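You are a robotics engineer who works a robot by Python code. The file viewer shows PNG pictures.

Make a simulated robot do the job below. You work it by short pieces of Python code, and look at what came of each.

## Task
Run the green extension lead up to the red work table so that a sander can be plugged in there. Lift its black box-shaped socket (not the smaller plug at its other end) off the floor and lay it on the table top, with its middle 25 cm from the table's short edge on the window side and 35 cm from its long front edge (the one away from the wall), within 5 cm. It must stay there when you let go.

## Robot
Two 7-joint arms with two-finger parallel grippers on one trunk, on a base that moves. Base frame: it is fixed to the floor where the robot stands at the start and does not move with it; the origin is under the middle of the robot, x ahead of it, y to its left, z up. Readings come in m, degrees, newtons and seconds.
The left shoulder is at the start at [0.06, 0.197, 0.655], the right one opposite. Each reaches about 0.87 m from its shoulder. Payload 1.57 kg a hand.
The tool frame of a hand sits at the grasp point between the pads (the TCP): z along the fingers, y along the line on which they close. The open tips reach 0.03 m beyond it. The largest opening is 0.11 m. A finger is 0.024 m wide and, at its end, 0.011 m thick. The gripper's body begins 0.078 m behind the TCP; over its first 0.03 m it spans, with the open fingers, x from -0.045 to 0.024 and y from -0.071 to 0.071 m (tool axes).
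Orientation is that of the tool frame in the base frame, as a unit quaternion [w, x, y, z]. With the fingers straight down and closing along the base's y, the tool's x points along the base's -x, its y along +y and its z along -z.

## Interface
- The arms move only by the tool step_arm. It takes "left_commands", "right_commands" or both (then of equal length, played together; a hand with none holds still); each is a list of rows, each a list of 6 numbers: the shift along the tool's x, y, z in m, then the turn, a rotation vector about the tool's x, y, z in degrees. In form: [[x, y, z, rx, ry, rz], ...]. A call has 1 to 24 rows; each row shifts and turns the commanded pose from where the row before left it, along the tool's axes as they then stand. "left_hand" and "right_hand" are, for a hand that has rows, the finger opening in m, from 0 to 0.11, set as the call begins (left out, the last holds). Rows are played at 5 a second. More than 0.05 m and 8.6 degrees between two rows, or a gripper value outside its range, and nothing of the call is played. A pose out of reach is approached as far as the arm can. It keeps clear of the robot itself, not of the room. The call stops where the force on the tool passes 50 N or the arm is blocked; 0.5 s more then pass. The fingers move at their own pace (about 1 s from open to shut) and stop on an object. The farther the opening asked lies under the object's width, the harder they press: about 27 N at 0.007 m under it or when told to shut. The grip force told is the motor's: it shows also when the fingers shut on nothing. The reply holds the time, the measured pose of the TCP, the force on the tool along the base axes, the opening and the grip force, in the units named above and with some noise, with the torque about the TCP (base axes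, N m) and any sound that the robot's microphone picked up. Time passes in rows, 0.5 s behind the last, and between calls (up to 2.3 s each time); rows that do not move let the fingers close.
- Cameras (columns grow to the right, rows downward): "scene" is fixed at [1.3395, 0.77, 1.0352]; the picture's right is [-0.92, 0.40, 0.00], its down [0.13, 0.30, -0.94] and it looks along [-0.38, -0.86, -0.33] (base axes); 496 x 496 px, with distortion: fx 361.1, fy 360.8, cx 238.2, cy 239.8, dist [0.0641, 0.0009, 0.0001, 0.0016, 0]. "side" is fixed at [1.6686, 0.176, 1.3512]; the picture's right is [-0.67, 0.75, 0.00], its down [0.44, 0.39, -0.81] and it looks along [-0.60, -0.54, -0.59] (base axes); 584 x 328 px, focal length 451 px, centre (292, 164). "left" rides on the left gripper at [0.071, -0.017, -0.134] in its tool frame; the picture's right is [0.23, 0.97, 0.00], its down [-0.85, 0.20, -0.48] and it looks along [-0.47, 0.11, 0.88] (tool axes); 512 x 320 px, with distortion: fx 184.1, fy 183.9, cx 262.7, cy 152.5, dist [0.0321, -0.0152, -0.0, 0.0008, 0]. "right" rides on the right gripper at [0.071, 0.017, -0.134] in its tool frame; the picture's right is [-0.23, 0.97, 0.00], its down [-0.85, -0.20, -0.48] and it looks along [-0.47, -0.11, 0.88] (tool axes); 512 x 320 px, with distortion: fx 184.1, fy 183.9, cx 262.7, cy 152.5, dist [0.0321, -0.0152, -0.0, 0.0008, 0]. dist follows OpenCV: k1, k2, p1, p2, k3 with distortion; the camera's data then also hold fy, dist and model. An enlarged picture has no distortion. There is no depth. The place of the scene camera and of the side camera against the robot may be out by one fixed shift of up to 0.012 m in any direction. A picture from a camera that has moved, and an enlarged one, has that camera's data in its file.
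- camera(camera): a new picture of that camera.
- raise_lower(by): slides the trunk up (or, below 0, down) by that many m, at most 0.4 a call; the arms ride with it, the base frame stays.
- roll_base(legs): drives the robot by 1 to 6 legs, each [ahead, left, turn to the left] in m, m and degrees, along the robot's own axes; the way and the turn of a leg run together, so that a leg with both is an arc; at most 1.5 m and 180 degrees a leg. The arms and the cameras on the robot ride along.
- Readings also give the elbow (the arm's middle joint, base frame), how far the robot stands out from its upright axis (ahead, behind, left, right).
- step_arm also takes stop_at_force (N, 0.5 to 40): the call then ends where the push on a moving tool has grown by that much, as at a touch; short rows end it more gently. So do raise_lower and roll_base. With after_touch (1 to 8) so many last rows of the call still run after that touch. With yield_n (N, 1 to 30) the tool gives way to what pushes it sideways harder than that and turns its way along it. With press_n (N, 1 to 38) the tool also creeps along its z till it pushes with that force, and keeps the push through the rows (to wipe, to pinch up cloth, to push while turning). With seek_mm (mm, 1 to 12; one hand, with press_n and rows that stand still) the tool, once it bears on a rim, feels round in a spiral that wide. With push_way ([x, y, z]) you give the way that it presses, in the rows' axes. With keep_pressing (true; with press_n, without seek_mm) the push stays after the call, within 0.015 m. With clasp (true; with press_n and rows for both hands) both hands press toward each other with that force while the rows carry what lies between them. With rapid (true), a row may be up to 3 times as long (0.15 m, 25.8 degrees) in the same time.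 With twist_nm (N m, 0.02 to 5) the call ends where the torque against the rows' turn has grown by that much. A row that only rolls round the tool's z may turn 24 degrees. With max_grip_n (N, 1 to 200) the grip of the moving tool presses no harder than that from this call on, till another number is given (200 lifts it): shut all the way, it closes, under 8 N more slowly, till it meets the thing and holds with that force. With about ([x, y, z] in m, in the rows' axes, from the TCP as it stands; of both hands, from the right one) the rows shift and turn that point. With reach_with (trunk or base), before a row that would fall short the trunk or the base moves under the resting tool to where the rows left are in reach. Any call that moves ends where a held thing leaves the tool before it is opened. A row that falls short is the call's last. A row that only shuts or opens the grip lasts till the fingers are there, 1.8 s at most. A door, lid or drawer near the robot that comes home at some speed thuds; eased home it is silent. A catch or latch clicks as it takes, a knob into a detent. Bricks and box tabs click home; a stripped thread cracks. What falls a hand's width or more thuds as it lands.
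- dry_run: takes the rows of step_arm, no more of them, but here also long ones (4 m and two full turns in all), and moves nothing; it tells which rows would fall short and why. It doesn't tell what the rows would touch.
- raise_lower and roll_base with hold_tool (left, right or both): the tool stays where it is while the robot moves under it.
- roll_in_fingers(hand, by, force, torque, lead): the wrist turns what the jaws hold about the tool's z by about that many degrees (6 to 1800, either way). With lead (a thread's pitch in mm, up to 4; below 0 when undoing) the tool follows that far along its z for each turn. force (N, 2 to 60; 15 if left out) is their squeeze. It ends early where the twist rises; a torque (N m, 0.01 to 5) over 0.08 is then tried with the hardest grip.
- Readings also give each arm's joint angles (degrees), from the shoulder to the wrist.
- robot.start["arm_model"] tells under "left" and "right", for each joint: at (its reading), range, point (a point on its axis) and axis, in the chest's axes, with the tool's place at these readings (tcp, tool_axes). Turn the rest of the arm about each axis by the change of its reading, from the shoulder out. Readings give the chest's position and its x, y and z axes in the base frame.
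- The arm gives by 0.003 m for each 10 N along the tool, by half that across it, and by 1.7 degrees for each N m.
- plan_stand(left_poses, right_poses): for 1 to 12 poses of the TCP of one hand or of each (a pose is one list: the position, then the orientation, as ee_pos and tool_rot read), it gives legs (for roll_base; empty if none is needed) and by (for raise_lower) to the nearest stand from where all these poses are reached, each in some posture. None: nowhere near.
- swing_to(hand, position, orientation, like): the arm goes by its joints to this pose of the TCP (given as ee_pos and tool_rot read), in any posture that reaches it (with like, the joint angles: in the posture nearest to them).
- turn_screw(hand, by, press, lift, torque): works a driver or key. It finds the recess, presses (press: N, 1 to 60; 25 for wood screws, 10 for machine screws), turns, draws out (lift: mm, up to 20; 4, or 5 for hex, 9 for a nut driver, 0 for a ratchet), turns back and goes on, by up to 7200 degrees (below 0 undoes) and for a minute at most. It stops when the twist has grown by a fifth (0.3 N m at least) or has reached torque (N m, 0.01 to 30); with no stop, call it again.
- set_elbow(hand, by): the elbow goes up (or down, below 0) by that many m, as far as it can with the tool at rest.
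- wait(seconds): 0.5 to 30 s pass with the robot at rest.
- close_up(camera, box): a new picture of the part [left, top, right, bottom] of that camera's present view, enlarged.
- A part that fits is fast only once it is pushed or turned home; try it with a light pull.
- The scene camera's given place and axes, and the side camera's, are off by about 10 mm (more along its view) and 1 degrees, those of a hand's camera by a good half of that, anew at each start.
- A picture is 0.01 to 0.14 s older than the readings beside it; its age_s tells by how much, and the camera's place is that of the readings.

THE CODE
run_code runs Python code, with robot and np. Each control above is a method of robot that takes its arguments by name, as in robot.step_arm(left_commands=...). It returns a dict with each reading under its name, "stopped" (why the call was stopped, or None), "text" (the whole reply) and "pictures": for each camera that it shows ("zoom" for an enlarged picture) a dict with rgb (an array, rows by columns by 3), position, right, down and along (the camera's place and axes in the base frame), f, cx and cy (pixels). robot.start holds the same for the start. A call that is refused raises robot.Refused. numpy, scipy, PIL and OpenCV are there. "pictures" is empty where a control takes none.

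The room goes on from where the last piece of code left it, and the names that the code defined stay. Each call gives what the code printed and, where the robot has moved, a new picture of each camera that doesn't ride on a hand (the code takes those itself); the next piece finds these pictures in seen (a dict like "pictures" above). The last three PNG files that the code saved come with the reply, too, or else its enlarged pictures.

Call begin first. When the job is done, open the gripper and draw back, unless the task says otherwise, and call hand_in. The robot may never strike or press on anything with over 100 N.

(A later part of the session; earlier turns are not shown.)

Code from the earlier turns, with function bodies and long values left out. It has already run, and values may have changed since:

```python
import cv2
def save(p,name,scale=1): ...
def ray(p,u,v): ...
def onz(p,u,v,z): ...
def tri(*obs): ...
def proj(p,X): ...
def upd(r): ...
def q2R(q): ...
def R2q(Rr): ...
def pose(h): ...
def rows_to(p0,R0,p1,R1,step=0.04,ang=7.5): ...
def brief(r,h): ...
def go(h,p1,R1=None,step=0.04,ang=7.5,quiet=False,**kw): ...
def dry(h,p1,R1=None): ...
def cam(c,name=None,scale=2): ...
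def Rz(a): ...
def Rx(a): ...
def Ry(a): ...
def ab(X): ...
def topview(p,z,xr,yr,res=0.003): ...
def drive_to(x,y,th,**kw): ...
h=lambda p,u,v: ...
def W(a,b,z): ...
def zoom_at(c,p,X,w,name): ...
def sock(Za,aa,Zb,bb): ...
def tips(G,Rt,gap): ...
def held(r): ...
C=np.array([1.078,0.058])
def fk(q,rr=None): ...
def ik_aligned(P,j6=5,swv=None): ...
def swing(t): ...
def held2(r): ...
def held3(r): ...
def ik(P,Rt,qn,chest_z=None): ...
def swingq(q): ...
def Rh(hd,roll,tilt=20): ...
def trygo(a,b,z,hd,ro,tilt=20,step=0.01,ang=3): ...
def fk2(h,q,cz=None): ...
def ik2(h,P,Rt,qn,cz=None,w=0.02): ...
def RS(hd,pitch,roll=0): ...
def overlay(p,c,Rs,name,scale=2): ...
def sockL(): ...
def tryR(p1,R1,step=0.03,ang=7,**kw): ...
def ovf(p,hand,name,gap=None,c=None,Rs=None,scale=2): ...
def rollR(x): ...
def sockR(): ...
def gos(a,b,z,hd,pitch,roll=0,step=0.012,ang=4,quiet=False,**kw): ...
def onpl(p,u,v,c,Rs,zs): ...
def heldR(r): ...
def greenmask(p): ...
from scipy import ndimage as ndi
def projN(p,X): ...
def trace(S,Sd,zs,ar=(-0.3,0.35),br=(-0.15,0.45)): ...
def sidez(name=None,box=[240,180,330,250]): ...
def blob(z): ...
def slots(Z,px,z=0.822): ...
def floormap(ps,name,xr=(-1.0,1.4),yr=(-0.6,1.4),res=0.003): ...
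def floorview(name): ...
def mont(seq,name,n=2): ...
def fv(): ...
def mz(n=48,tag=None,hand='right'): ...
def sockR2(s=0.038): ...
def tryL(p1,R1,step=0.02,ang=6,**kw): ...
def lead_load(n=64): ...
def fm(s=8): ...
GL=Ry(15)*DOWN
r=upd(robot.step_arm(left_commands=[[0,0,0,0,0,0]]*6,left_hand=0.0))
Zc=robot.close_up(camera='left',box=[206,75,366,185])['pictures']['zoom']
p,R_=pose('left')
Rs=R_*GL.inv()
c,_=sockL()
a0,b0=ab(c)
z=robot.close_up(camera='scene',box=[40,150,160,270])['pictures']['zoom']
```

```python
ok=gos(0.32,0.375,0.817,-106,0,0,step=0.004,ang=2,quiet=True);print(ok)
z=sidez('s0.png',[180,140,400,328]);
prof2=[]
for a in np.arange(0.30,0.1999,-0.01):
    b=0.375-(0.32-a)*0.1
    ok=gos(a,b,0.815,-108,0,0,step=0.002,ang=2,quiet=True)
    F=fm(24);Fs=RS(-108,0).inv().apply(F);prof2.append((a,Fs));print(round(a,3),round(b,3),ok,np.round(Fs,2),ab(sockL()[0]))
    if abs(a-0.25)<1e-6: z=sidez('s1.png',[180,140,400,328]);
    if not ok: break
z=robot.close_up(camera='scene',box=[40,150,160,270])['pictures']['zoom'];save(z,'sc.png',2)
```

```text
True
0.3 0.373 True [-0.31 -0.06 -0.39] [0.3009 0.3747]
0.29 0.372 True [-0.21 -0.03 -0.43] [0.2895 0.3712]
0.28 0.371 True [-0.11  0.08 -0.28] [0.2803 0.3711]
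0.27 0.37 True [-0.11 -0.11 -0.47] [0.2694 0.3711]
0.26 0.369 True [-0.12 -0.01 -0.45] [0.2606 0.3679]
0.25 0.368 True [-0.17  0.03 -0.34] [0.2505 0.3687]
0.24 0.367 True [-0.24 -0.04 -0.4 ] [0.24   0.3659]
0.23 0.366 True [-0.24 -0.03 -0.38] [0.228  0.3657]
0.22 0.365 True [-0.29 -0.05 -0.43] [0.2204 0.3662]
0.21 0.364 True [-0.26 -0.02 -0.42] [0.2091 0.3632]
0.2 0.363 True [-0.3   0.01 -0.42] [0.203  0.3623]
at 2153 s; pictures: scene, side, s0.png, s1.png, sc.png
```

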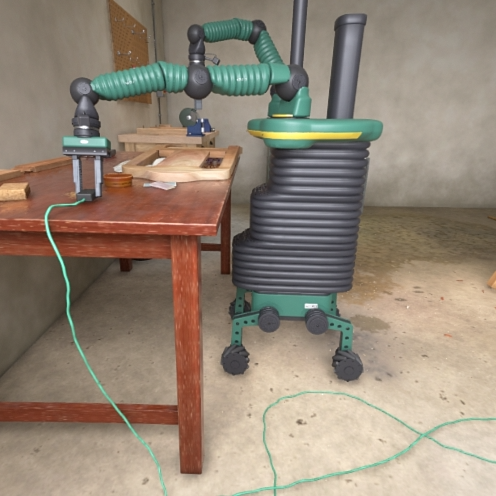

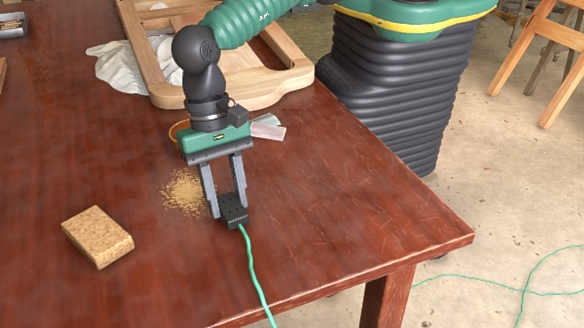

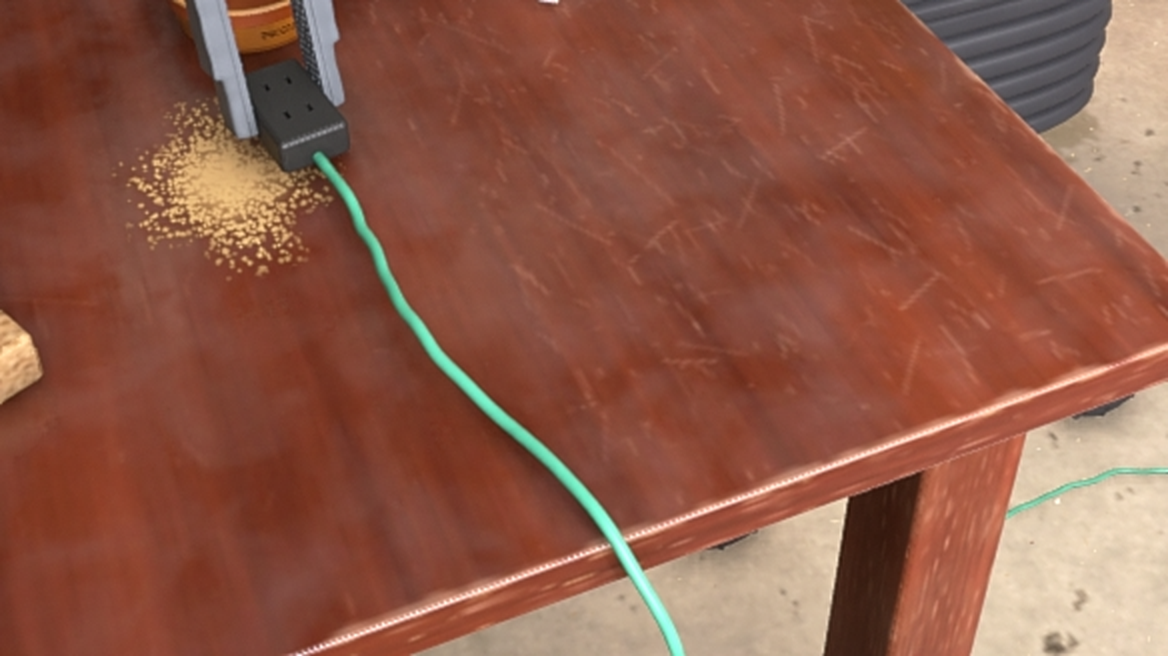

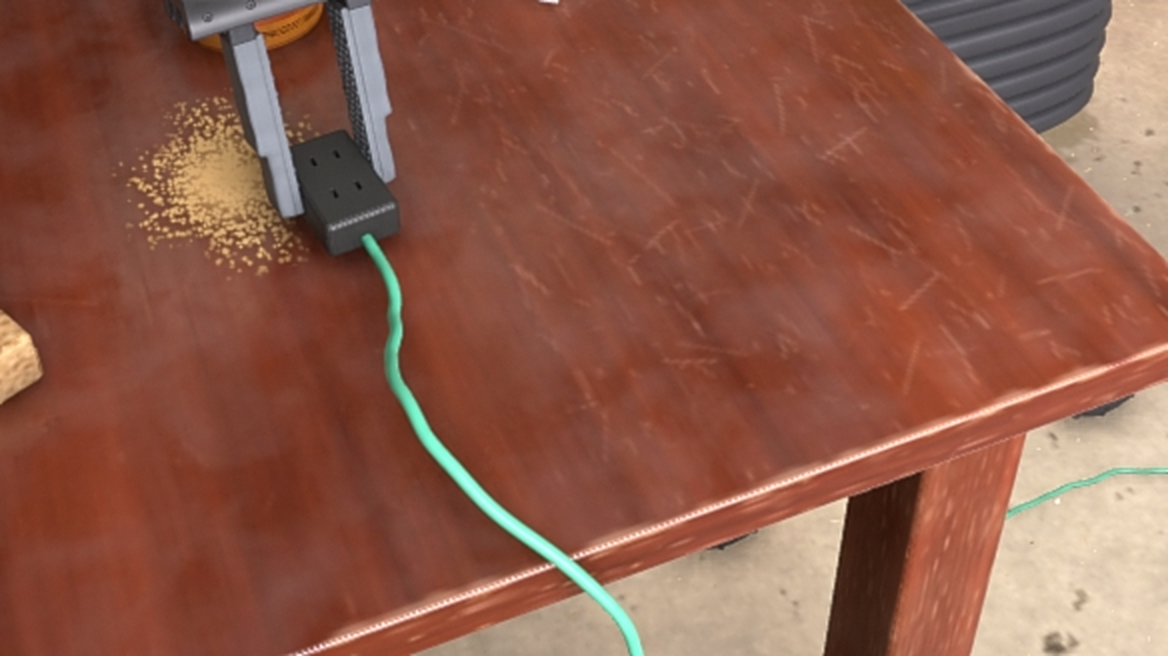

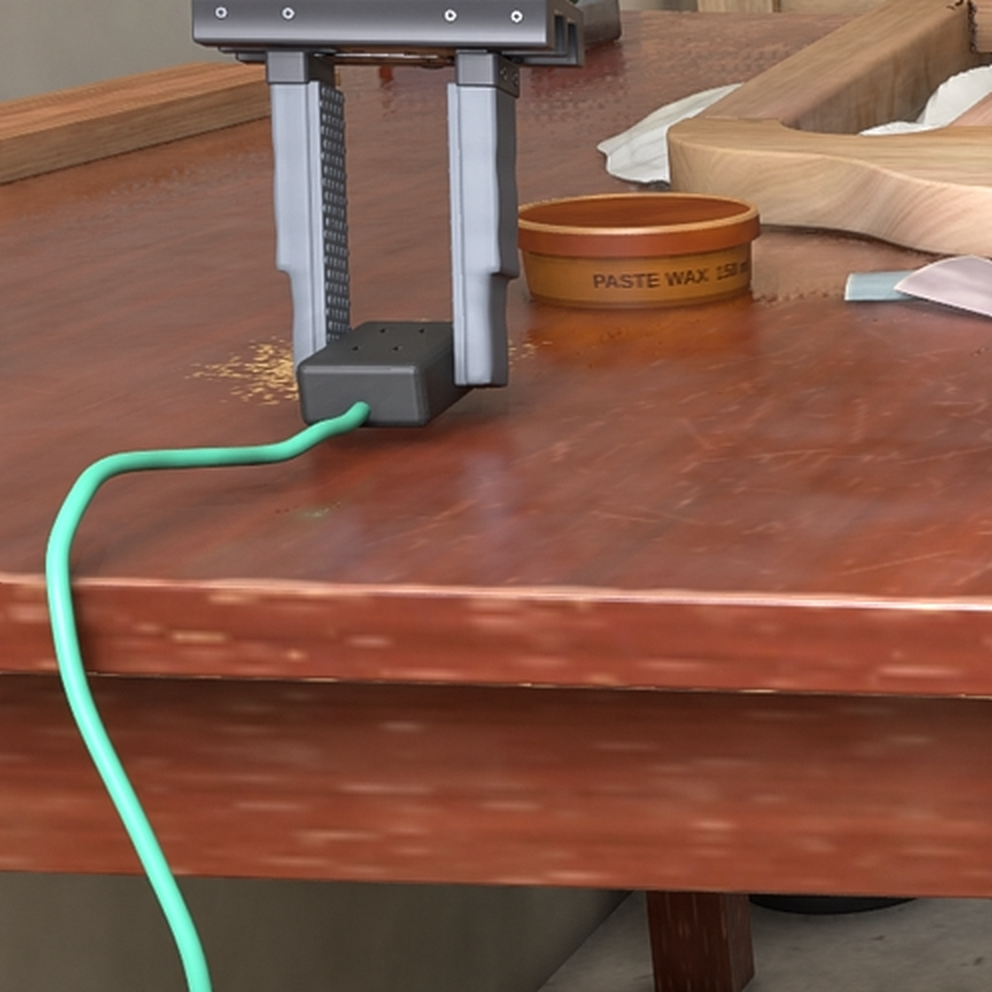

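```python
def meas(a,b,hd,s=24,z=0.815,ro=0):
    ok=gos(a,b,z,hd,0,ro,step=0.002,ang=2,quiet=True)
    F=fm(s);ea=W(1,0,0)-W(0,0,0);eb=W(0,1,0)-W(0,0,0)
    print(round(a,3),round(b,3),hd,ok,'Fa %.2f Fb %.2f Fz %.2f'%(F@ea,F@eb,F[2]),ab(sockL()[0]));return ok,F
for a in [0.22,0.24,0.25,0.26,0.27]:
    ok,F=meas(a,0.36,-110,16)
    if not ok: break
z=sidez('s0.png',[180,140,400,328]);
z=robot.close_up(camera='scene',box=[30,150,150,270])['pictures']['zoom'];save(z,'sc.png',2)
```

```text
0.22 0.36 -110 True Fa -1.52 Fb 0.06 Fz -0.50 [0.2188 0.3611]
0.24 0.36 -110 True Fa -1.30 Fb 0.02 Fz -0.49 [0.2399 0.3582]
0.25 0.36 -110 True Fa -0.98 Fb -0.09 Fz -0.44 [0.2497 0.3595]
0.26 0.36 -110 True Fa -0.83 Fb -0.10 Fz -0.41 [0.2601 0.3614]
0.27 0.36 -110 True Fa -0.87 Fb -0.09 Fz -0.47 [0.2694 0.3598]
at 2242 s; pictures: scene, side, s0.png, sc.png
```

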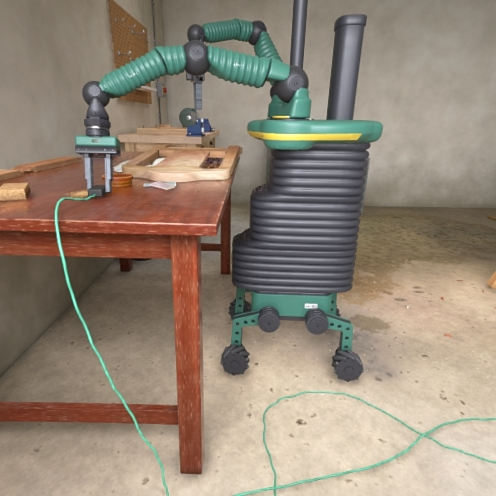

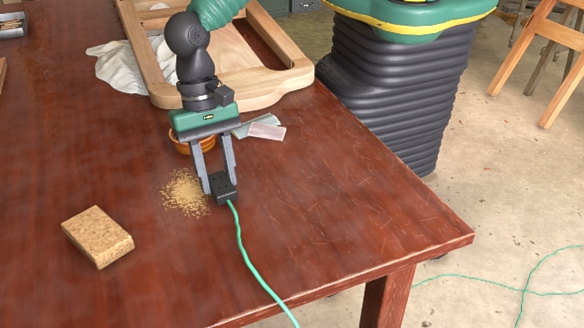

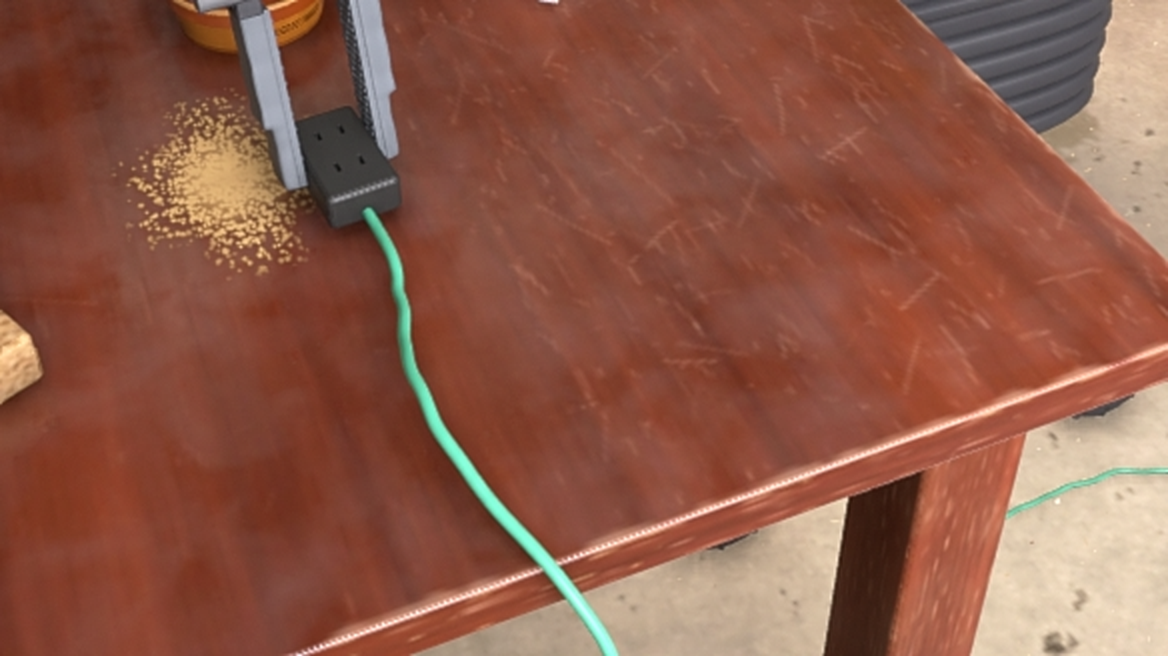

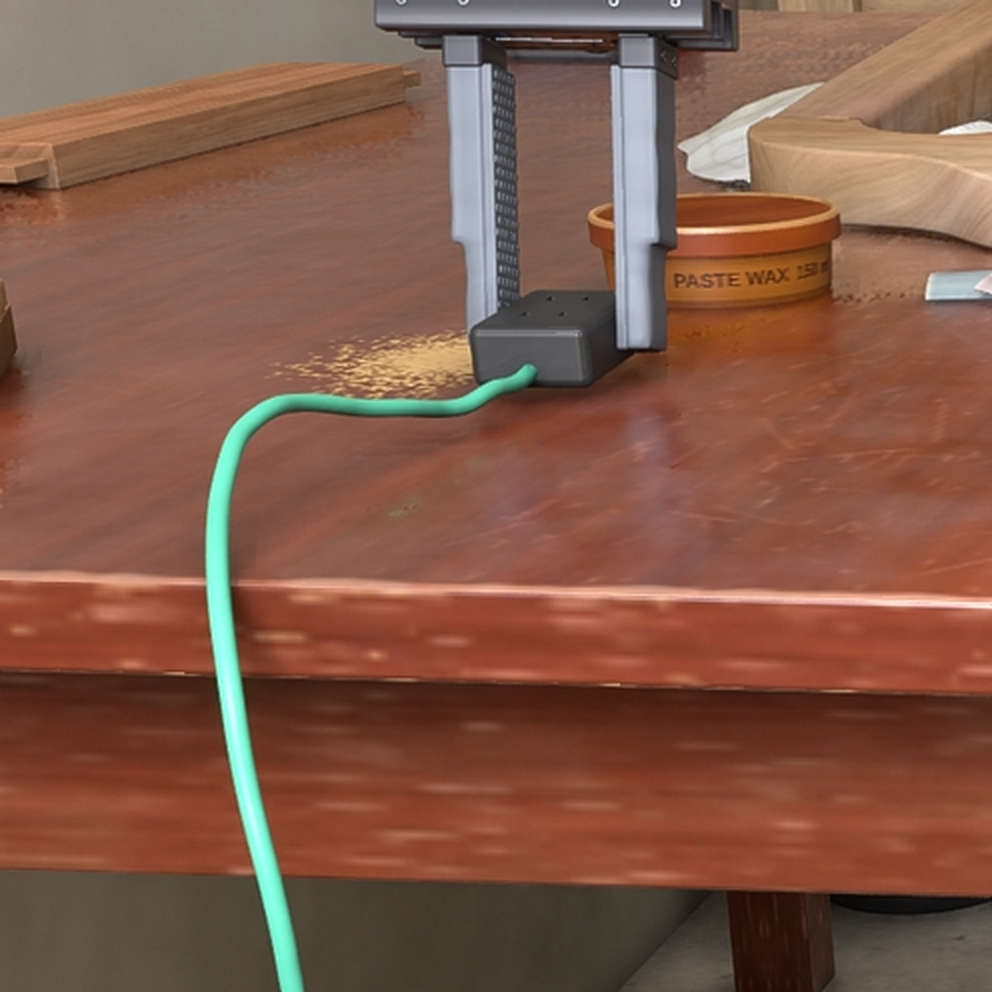

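```python
ok,F=meas(0.31,0.365,-110,16,z=0.82)
ok,F=meas(0.345,0.365,-110,16,z=0.825)
for a in [0.325,0.315,0.305,0.295,0.285]:
    ok,F=meas(a,0.36,-110,30)
    if not ok: break
lead_load(96)
z=sidez('s0.png',[180,140,400,328]);
z=robot.close_up(camera='scene',box=[30,150,150,270])['pictures']['zoom'];save(z,'sc.png',2)
```

```text
0.31 0.365 -110 True Fa -1.21 Fb -0.14 Fz -0.46 [0.3106 0.3671]
0.345 0.365 -110 True Fa -0.97 Fb -0.10 Fz -0.52 [0.3452 0.363 ]
0.325 0.36 -110 True Fa -0.19 Fb -0.08 Fz -0.45 [0.3263 0.3616]
0.315 0.36 -110 True Fa -0.20 Fb 0.02 Fz -0.40 [0.3152 0.3603]
0.305 0.36 -110 True Fa -0.29 Fb -0.05 Fz -0.43 [0.3048 0.3591]
0.295 0.36 -110 True Fa -0.20 Fb 0.02 Fz -0.41 [0.2953 0.36  ]
0.285 0.36 -110 True Fa -0.13 Fb 0.00 Fz -0.48 [0.285  0.3595]
L M tool [ 0.004   0.0068 -0.0038] +- 0.002 F [ 0.05  0.11 -0.47] other [-0.0005  0.0003  0.0008]
about centre, socket axes: M [-0.0032  0.0082  0.0048] F [-0.12  0.01 -0.47]
at 2491 s; pictures: scene, side, s0.png, sc.png
```

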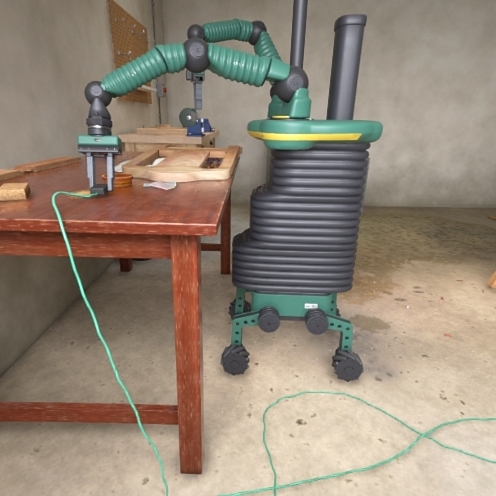

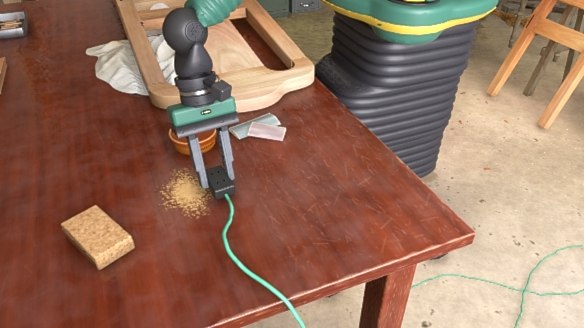

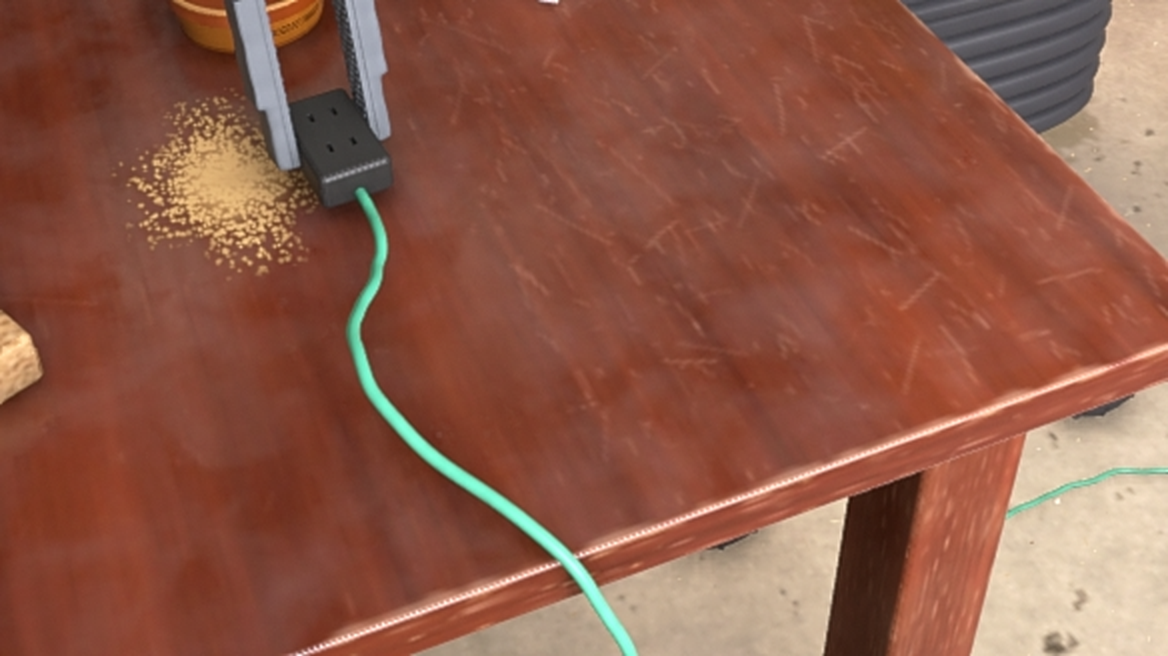

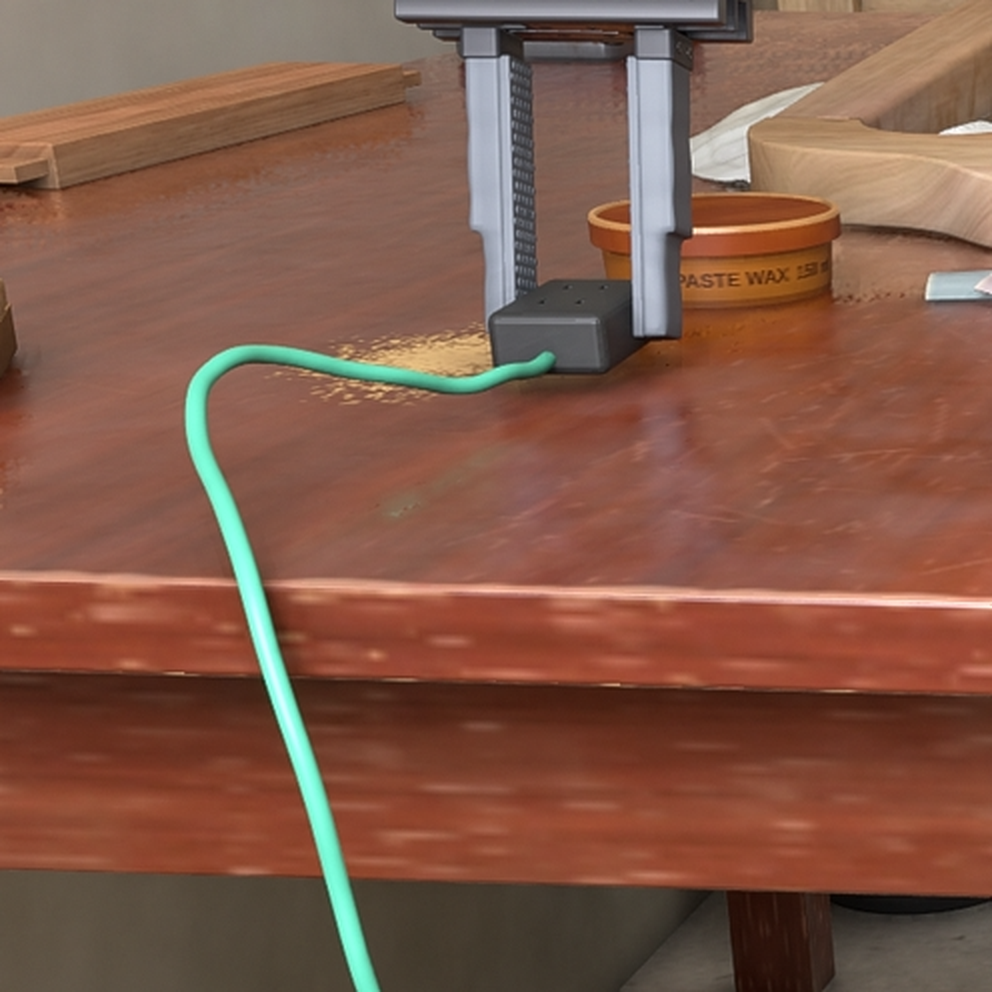

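```python
ok,F=meas(0.279,0.358,-106,30,z=0.814)
lead_load(120)
z=sidez('s0.png',[180,140,400,328]);
z=robot.close_up(camera='scene',box=[30,150,150,270])['pictures']['zoom'];save(z,'sc.png',2)
```

```text
0.279 0.358 -106 True Fa -0.15 Fb -0.03 Fz -0.41 [0.2792 0.3586]
L M tool [-0.0098  0.0131  0.0095] +- 0.0018 F [ 0.03  0.14 -0.42] other [ 0.0027 -0.0018  0.0015]
about centre, socket axes: M [ 0.0074  0.0135 -0.0119] F [-0.15 -0.01 -0.42]
at 2584 s; pictures: scene, side, s0.png, sc.png
```

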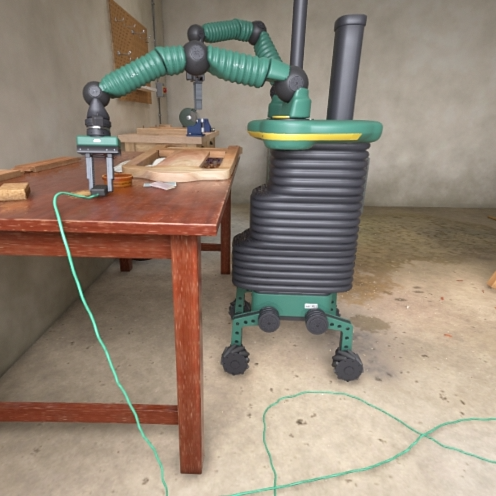

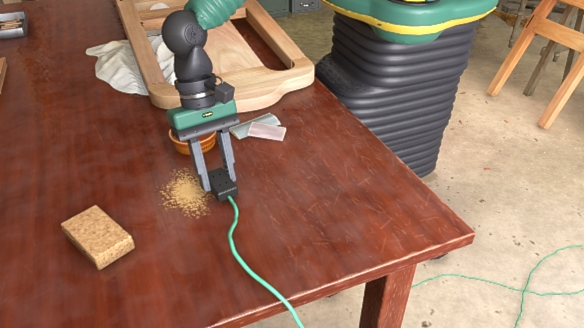

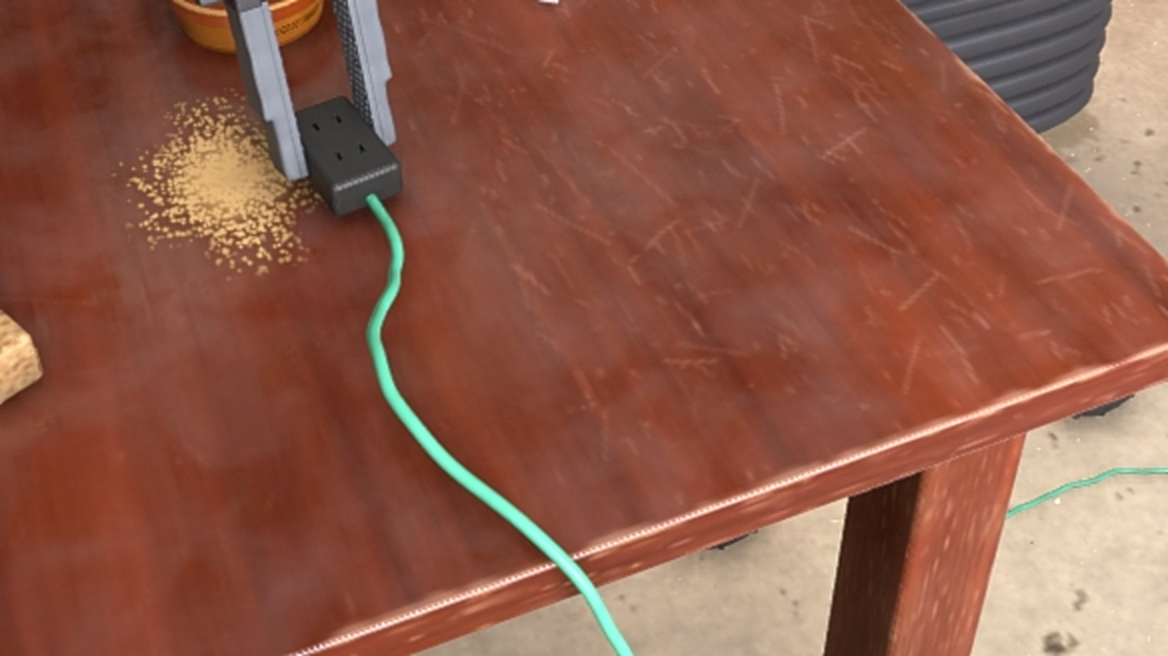

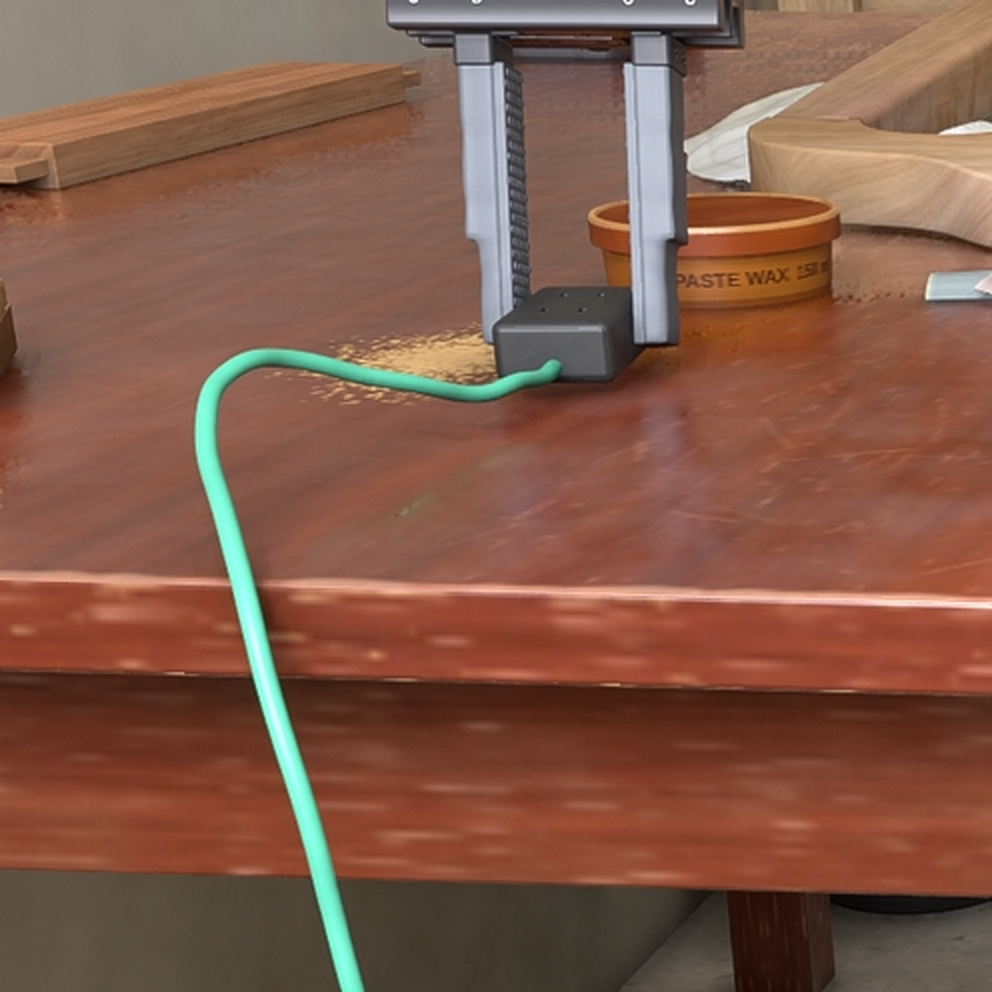

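```python
ea=W(1,0,0)-W(0,0,0);eb=W(0,1,0)-W(0,0,0)
p,R_=pose('left');print(sockL()[0], sockL()[1].as_euler('ZYX',degrees=True))
r=go('left',p+[0,0,-0.006],R_,step=0.0005,stop_at_force=3)
print(fm(4),sockL()[0], sockL()[1].as_euler('ZYX',degrees=True))
z=robot.close_up(camera='scene',box=[65,160,135,230])['pictures']['zoom'];save(z,'sc.png',2)
```

```text
Traceback (most recent call last):
  File "code195", line 2, in <module>
    ea=W(1,0,0)-W(0,0,0);eb=W(0,1,0)-W(0,0,0)
                            ~^^^^^^^
  File "code19", line 5, in W
    def W(a,b,z): return np.array([*(C+a*ea+b*eb),z])
                                     ~^~~~~
ValueError: operands could not be broadcast together with shapes (2,) (3,)
at 2584 s; pictures: none, as the robot has not moved
```

```python
ea=ea[:2].copy();print(ea,eb,W(0.25,0.35,0.8),ab(W(0.25,0.35,0.8)))
EA=np.array([*ea,0]);EB=np.array([*eb,0])
p,R_=pose('left');print(sockL()[0], sockL()[1].as_euler('ZYX',degrees=True))
r=go('left',p+[0,0,-0.006],R_,step=0.0005,stop_at_force=3)
print(fm(4),sockL()[0], sockL()[1].as_euler('ZYX',degrees=True))
z=robot.close_up(camera='scene',box=[65,160,135,230])['pictures']['zoom'];save(z,'sc.png',2)
```

```text
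[-0.421 -0.907] [ 0.907 -0.421] [ 1.2902 -0.3161  0.8   ] [0.25 0.35]
[ 1.2857 -0.3462  0.814 ] [-106.2553    0.1226    0.1393]
t 2586.9 stopped stopped in row 13 (left hand): the force on the tool changed by as much as was asked; the commanded pose now lies on the row's line, as far along as the tool got | left [1.2842, -0.3541, 0.8343] [-0.078, 0.79, 0.599, 0.103] F [0.7, -0.2, 0.1] gap 0.039 grip 27.3 J [12.6, 72.9, -14.9, 45.5, -0.5, 60.3, -96.3] elbow [0.9729, -0.393, 1.18]
[-0.03  0.02  0.03] [ 1.2866 -0.3454  0.8107] [-105.6603   -0.1501    0.0088]
at 2591 s; pictures: scene, side, sc.png
```

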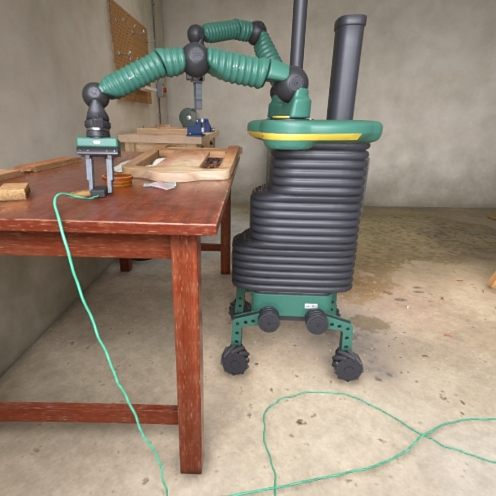

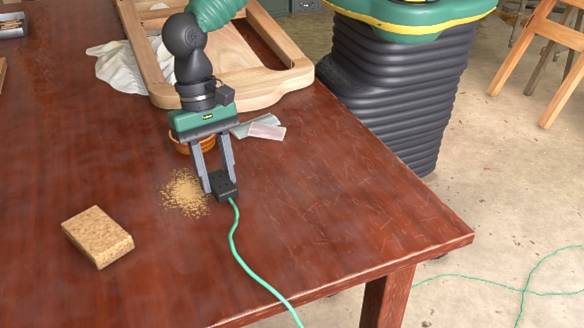

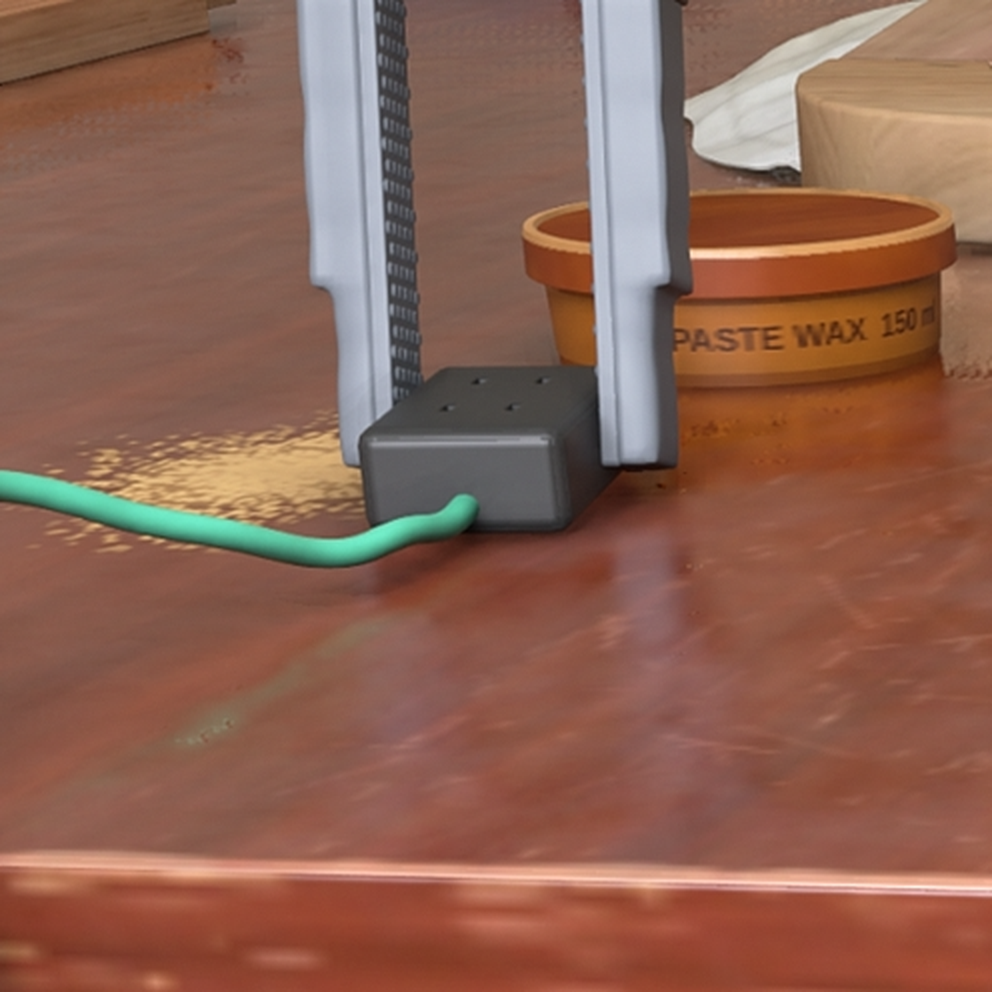

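```python
lead_load(120)
F=fm(30);print(F@EA,F@EB,F[2],ab(sockL()[0]))
```

```text
L M tool [0.004  0.0276 0.0129] +- 0.0018 F [ 0.04  0.04 -0.12] other [ 0.0006  0.0019 -0.0009]
about centre, socket axes: M [-0.0079  0.0276 -0.0111] F [-0.05  0.03 -0.12]
-0.06219363324927288 0.015229969903284048 -0.16 [0.278  0.3592]
at 2682 s; pictures: scene, side
```

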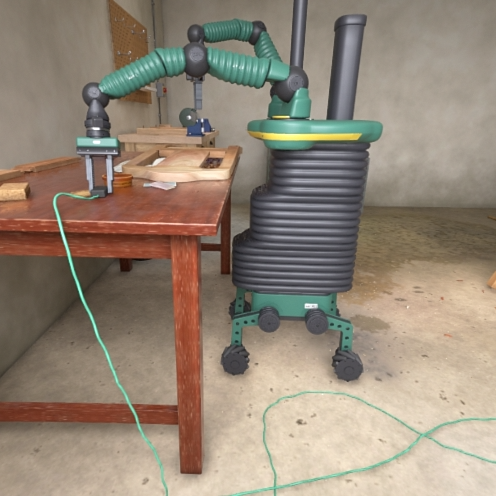

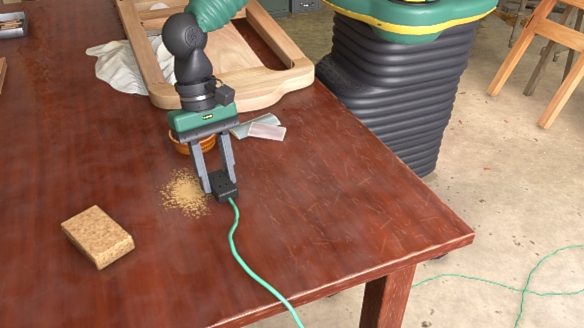

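```python
def shift(d,n=1,**kw):
    p,R_=pose('left');v=R_.inv().apply(d)/n
    return upd(robot.step_arm(left_commands=[[*v,0,0,0]]*n,**kw))
for i in range(5):
    shift(np.array([0,0,-0.0006]));F=fm(2);print('z',round(sockL()[0][2],4),F)
    if F[2]>3.5: break
for s in [1,-1,-1,1]:
    r=shift(EB*0.004*s,8);F=fm(3);print(s,'Fa %.2f Fb %.2f Fz %.2f'%(F@EA,F@EB,F[2]),'ratio %.2f'%(np.hypot(F[0],F[1])/(F[2]+0.42)),ab(sockL()[0]),r['left_finger_gap'])
z=robot.close_up(camera='scene',box=[65,160,135,230])['pictures']['zoom'];save(z,'sc.png',2)
```

```text
z 0.8103 [-0.06  0.06  1.8 ]
z 0.8103 [0.08 0.25 1.56]
z 0.8101 [ 0.37 -0.41  3.09]
z 0.81 [0.26 1.21 4.9 ]
1 Fa -0.08 Fb -1.25 Fz 5.69 ratio 0.21 [0.2785 0.3618] 0.039
-1 Fa -0.15 Fb 0.66 Fz 3.58 ratio 0.17 [0.2804 0.3577] 0.039
-1 Fa -0.03 Fb 0.95 Fz 3.83 ratio 0.22 [0.2796 0.3544] 0.039
1 Fa 0.05 Fb -1.03 Fz 3.70 ratio 0.25 [0.2795 0.3567] 0.039
at 2711 s; pictures: scene, side, sc.png
```

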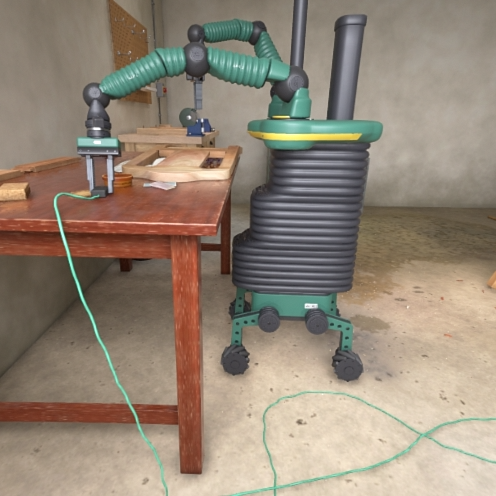

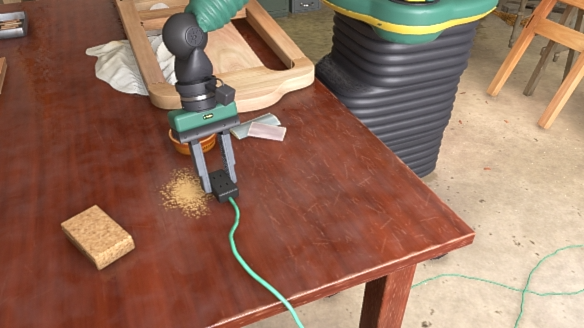

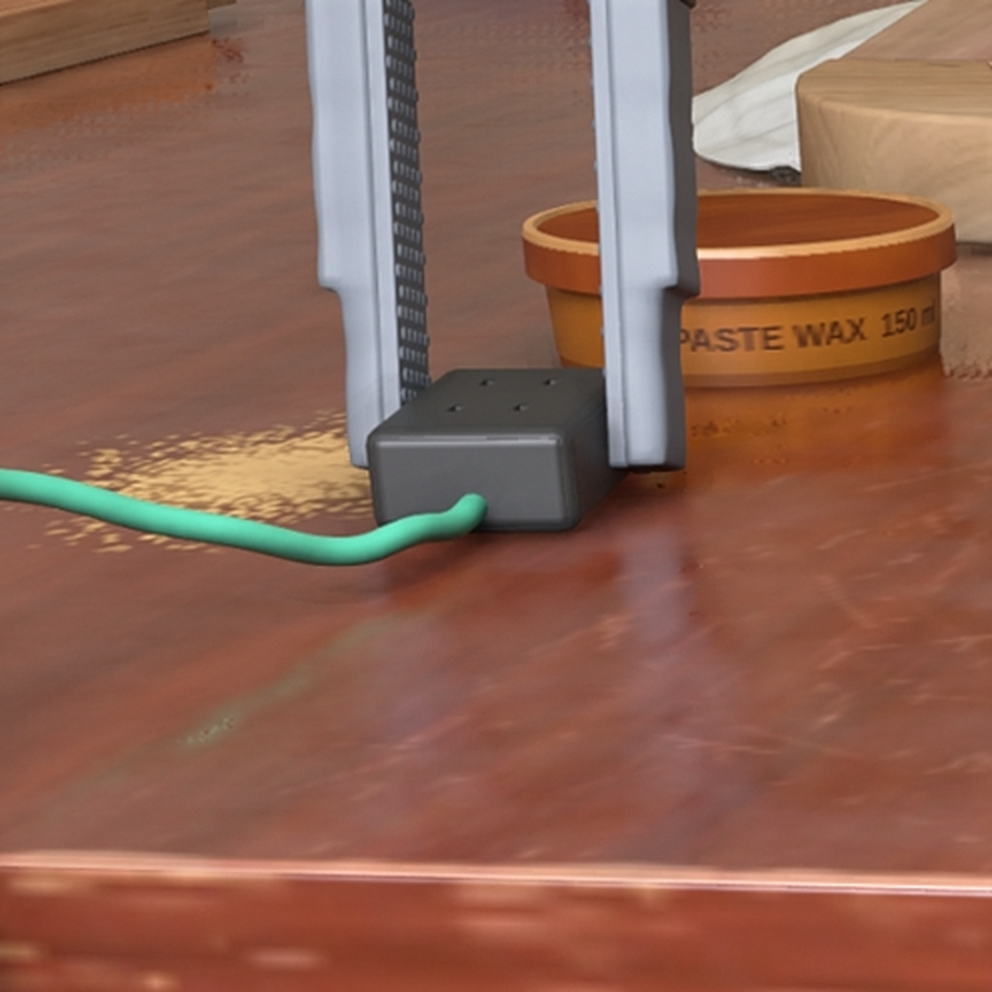

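```python
shift(np.array([0,0,0.0055]),3);print(fm(3),sockL()[0],sockL()[1].as_euler('ZYX',degrees=True))
Zs=robot.close_up(camera='scene',box=[30,150,150,270])['pictures']['zoom'];Zd=sidez(None,[180,140,400,328])
c,Rs=sockL();tail=c+Rs.apply([-0.0325,0,0])
print(projN(Zs,tail[None])*2,projN(Zd,tail[None])*2)
save(Zs,'sc.png',2);save(Zd,'s0.png',2)
```

```text
[ 0.11  0.13 -0.63] [ 1.2845 -0.3451  0.8126] [-105.6419   -0.3312   -0.1286]
[[565.6757 382.0127]] [[366.9135 235.189 ]]
at 2715 s; pictures: scene, side, sc.png, s0.png
```

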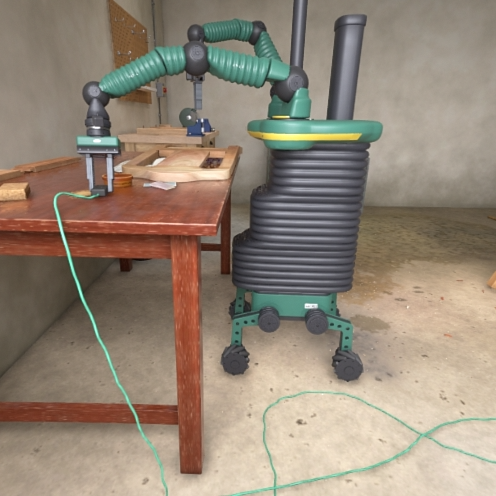

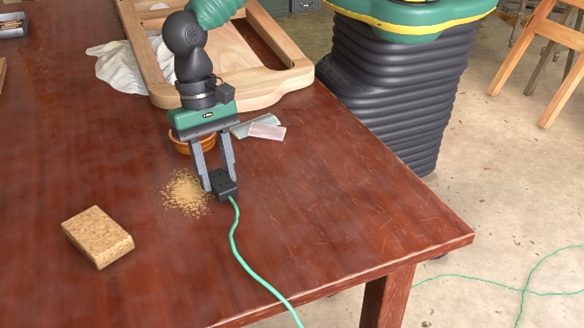

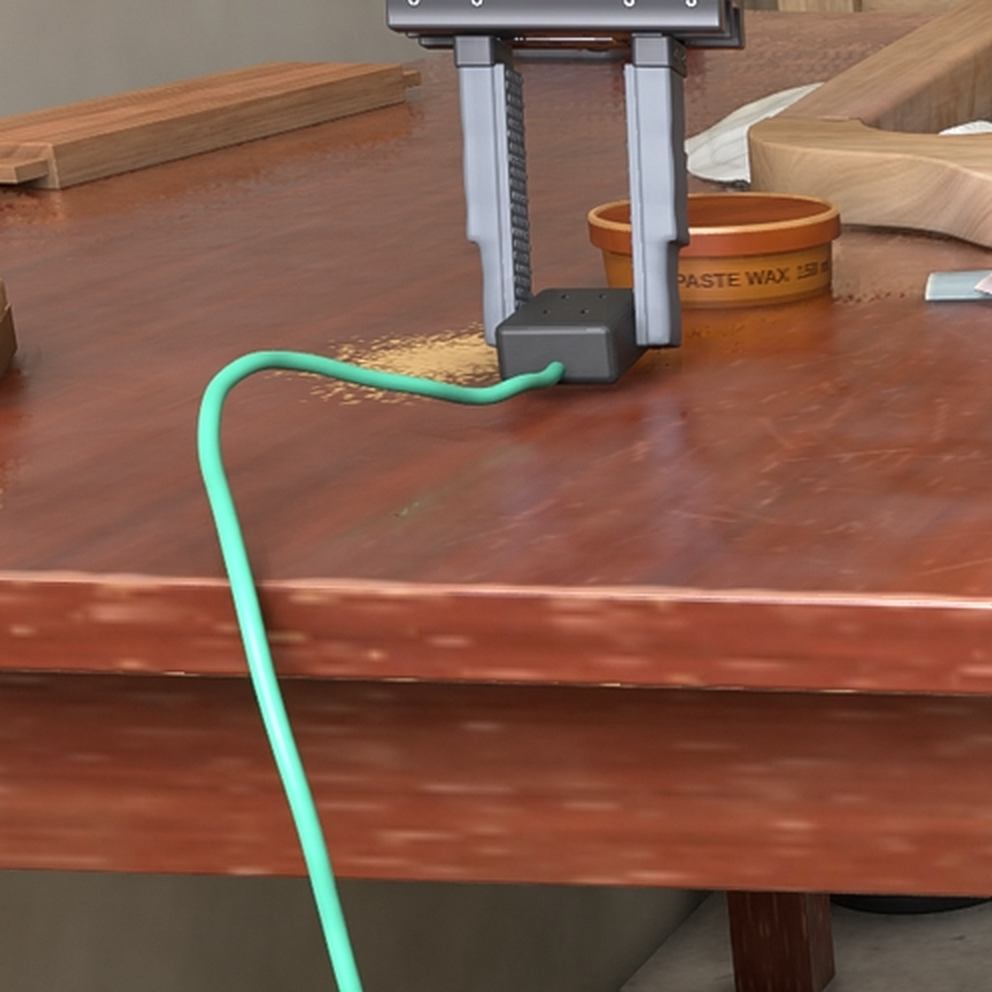

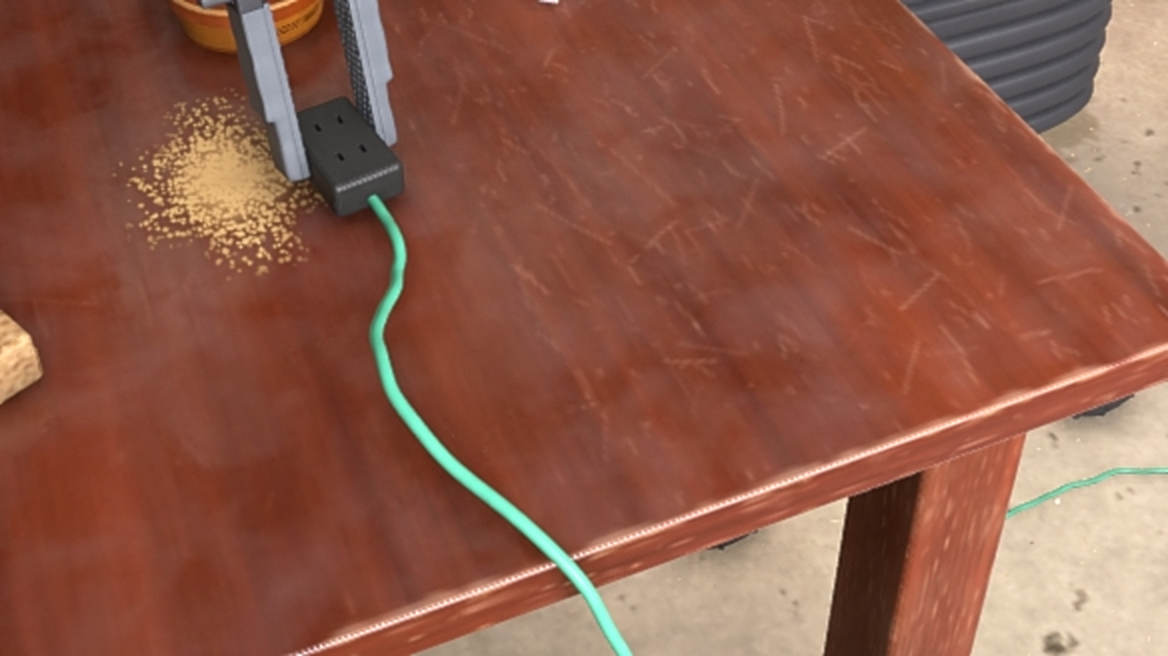

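```python
def gm2(p):
    hsv=cv2.cvtColor(np.array(p['rgb']).astype(np.uint8),cv2.COLOR_RGB2HSV)
    m=(hsv[...,0]>60)&(hsv[...,0]<92)&(hsv[...,1]>60)&(hsv[...,2]>70)
    m=ndi.binary_opening(m,iterations=1)
    return ndi.gaussian_filter(ndi.distance_transform_edt(~m)-ndi.distance_transform_edt(m),1.0)
def shape(show=True,name=None):
    Zs=robot.close_up(camera='scene',box=[30,150,150,270])['pictures']['zoom'];Zd=sidez(None,[180,140,400,328])
    if name: save(Zs,name+'a.png',2);save(Zd,name+'b.png',2)
    D=[gm2(Zs),gm2(Zd)];off=[np.array([-8.7,-13])/2,np.array([6,-36])/2]
    c,Rs=sockL();t=c+Rs.apply([-0.0325,0,0]);a_,b_=ab(t);z_=t[2];out=[(a_,b_,z_)]
    a=np.floor(a_/0.01)*0.01
    while a>-0.025:
        B,Z=np.meshgrid(b_+np.arange(-0.02,0.02,0.0005),z_+np.arange(-0.02,0.015,0.0005));B=B.ravel();Z=Z.ravel()
        X=np.c_[C+a*ea+B[:,None]*eb,Z];e=0
        for p,d,o in zip((Zs,Zd),D,off):
            uv=projN(p,X)+o;e=e+(ndi.map_coordinates(d,[uv[:,1],uv[:,0]],order=1,cval=99)+5)**2
        e=e+((B-b_)**2+(Z-z_)**2)*2e4
        i=np.argmin(e);b_,z_=B[i],Z[i];out.append((a,b_,z_));a-=0.01
    out=np.array(out)
    if show:
        print('a',np.round(out[::2,0]*1000).astype(int));print('b',np.round(out[::2,1]*1000).astype(int));print('h',np.round((out[::2,2]-0.8)*1000).astype(int))
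    return out
S0=shape()
```

```text
a [247 230 210 190 170 150 130 110  90  70  50  30  10 -10]
b [352 350 351 356 363 375 383 386 387 381 372 361 349 337]
h [12 14 16 16 24 32 41 44 42 37 30 27 18  3]
at 2715 s; pictures: 2672_zoom.png, 2673_zoom.png
```

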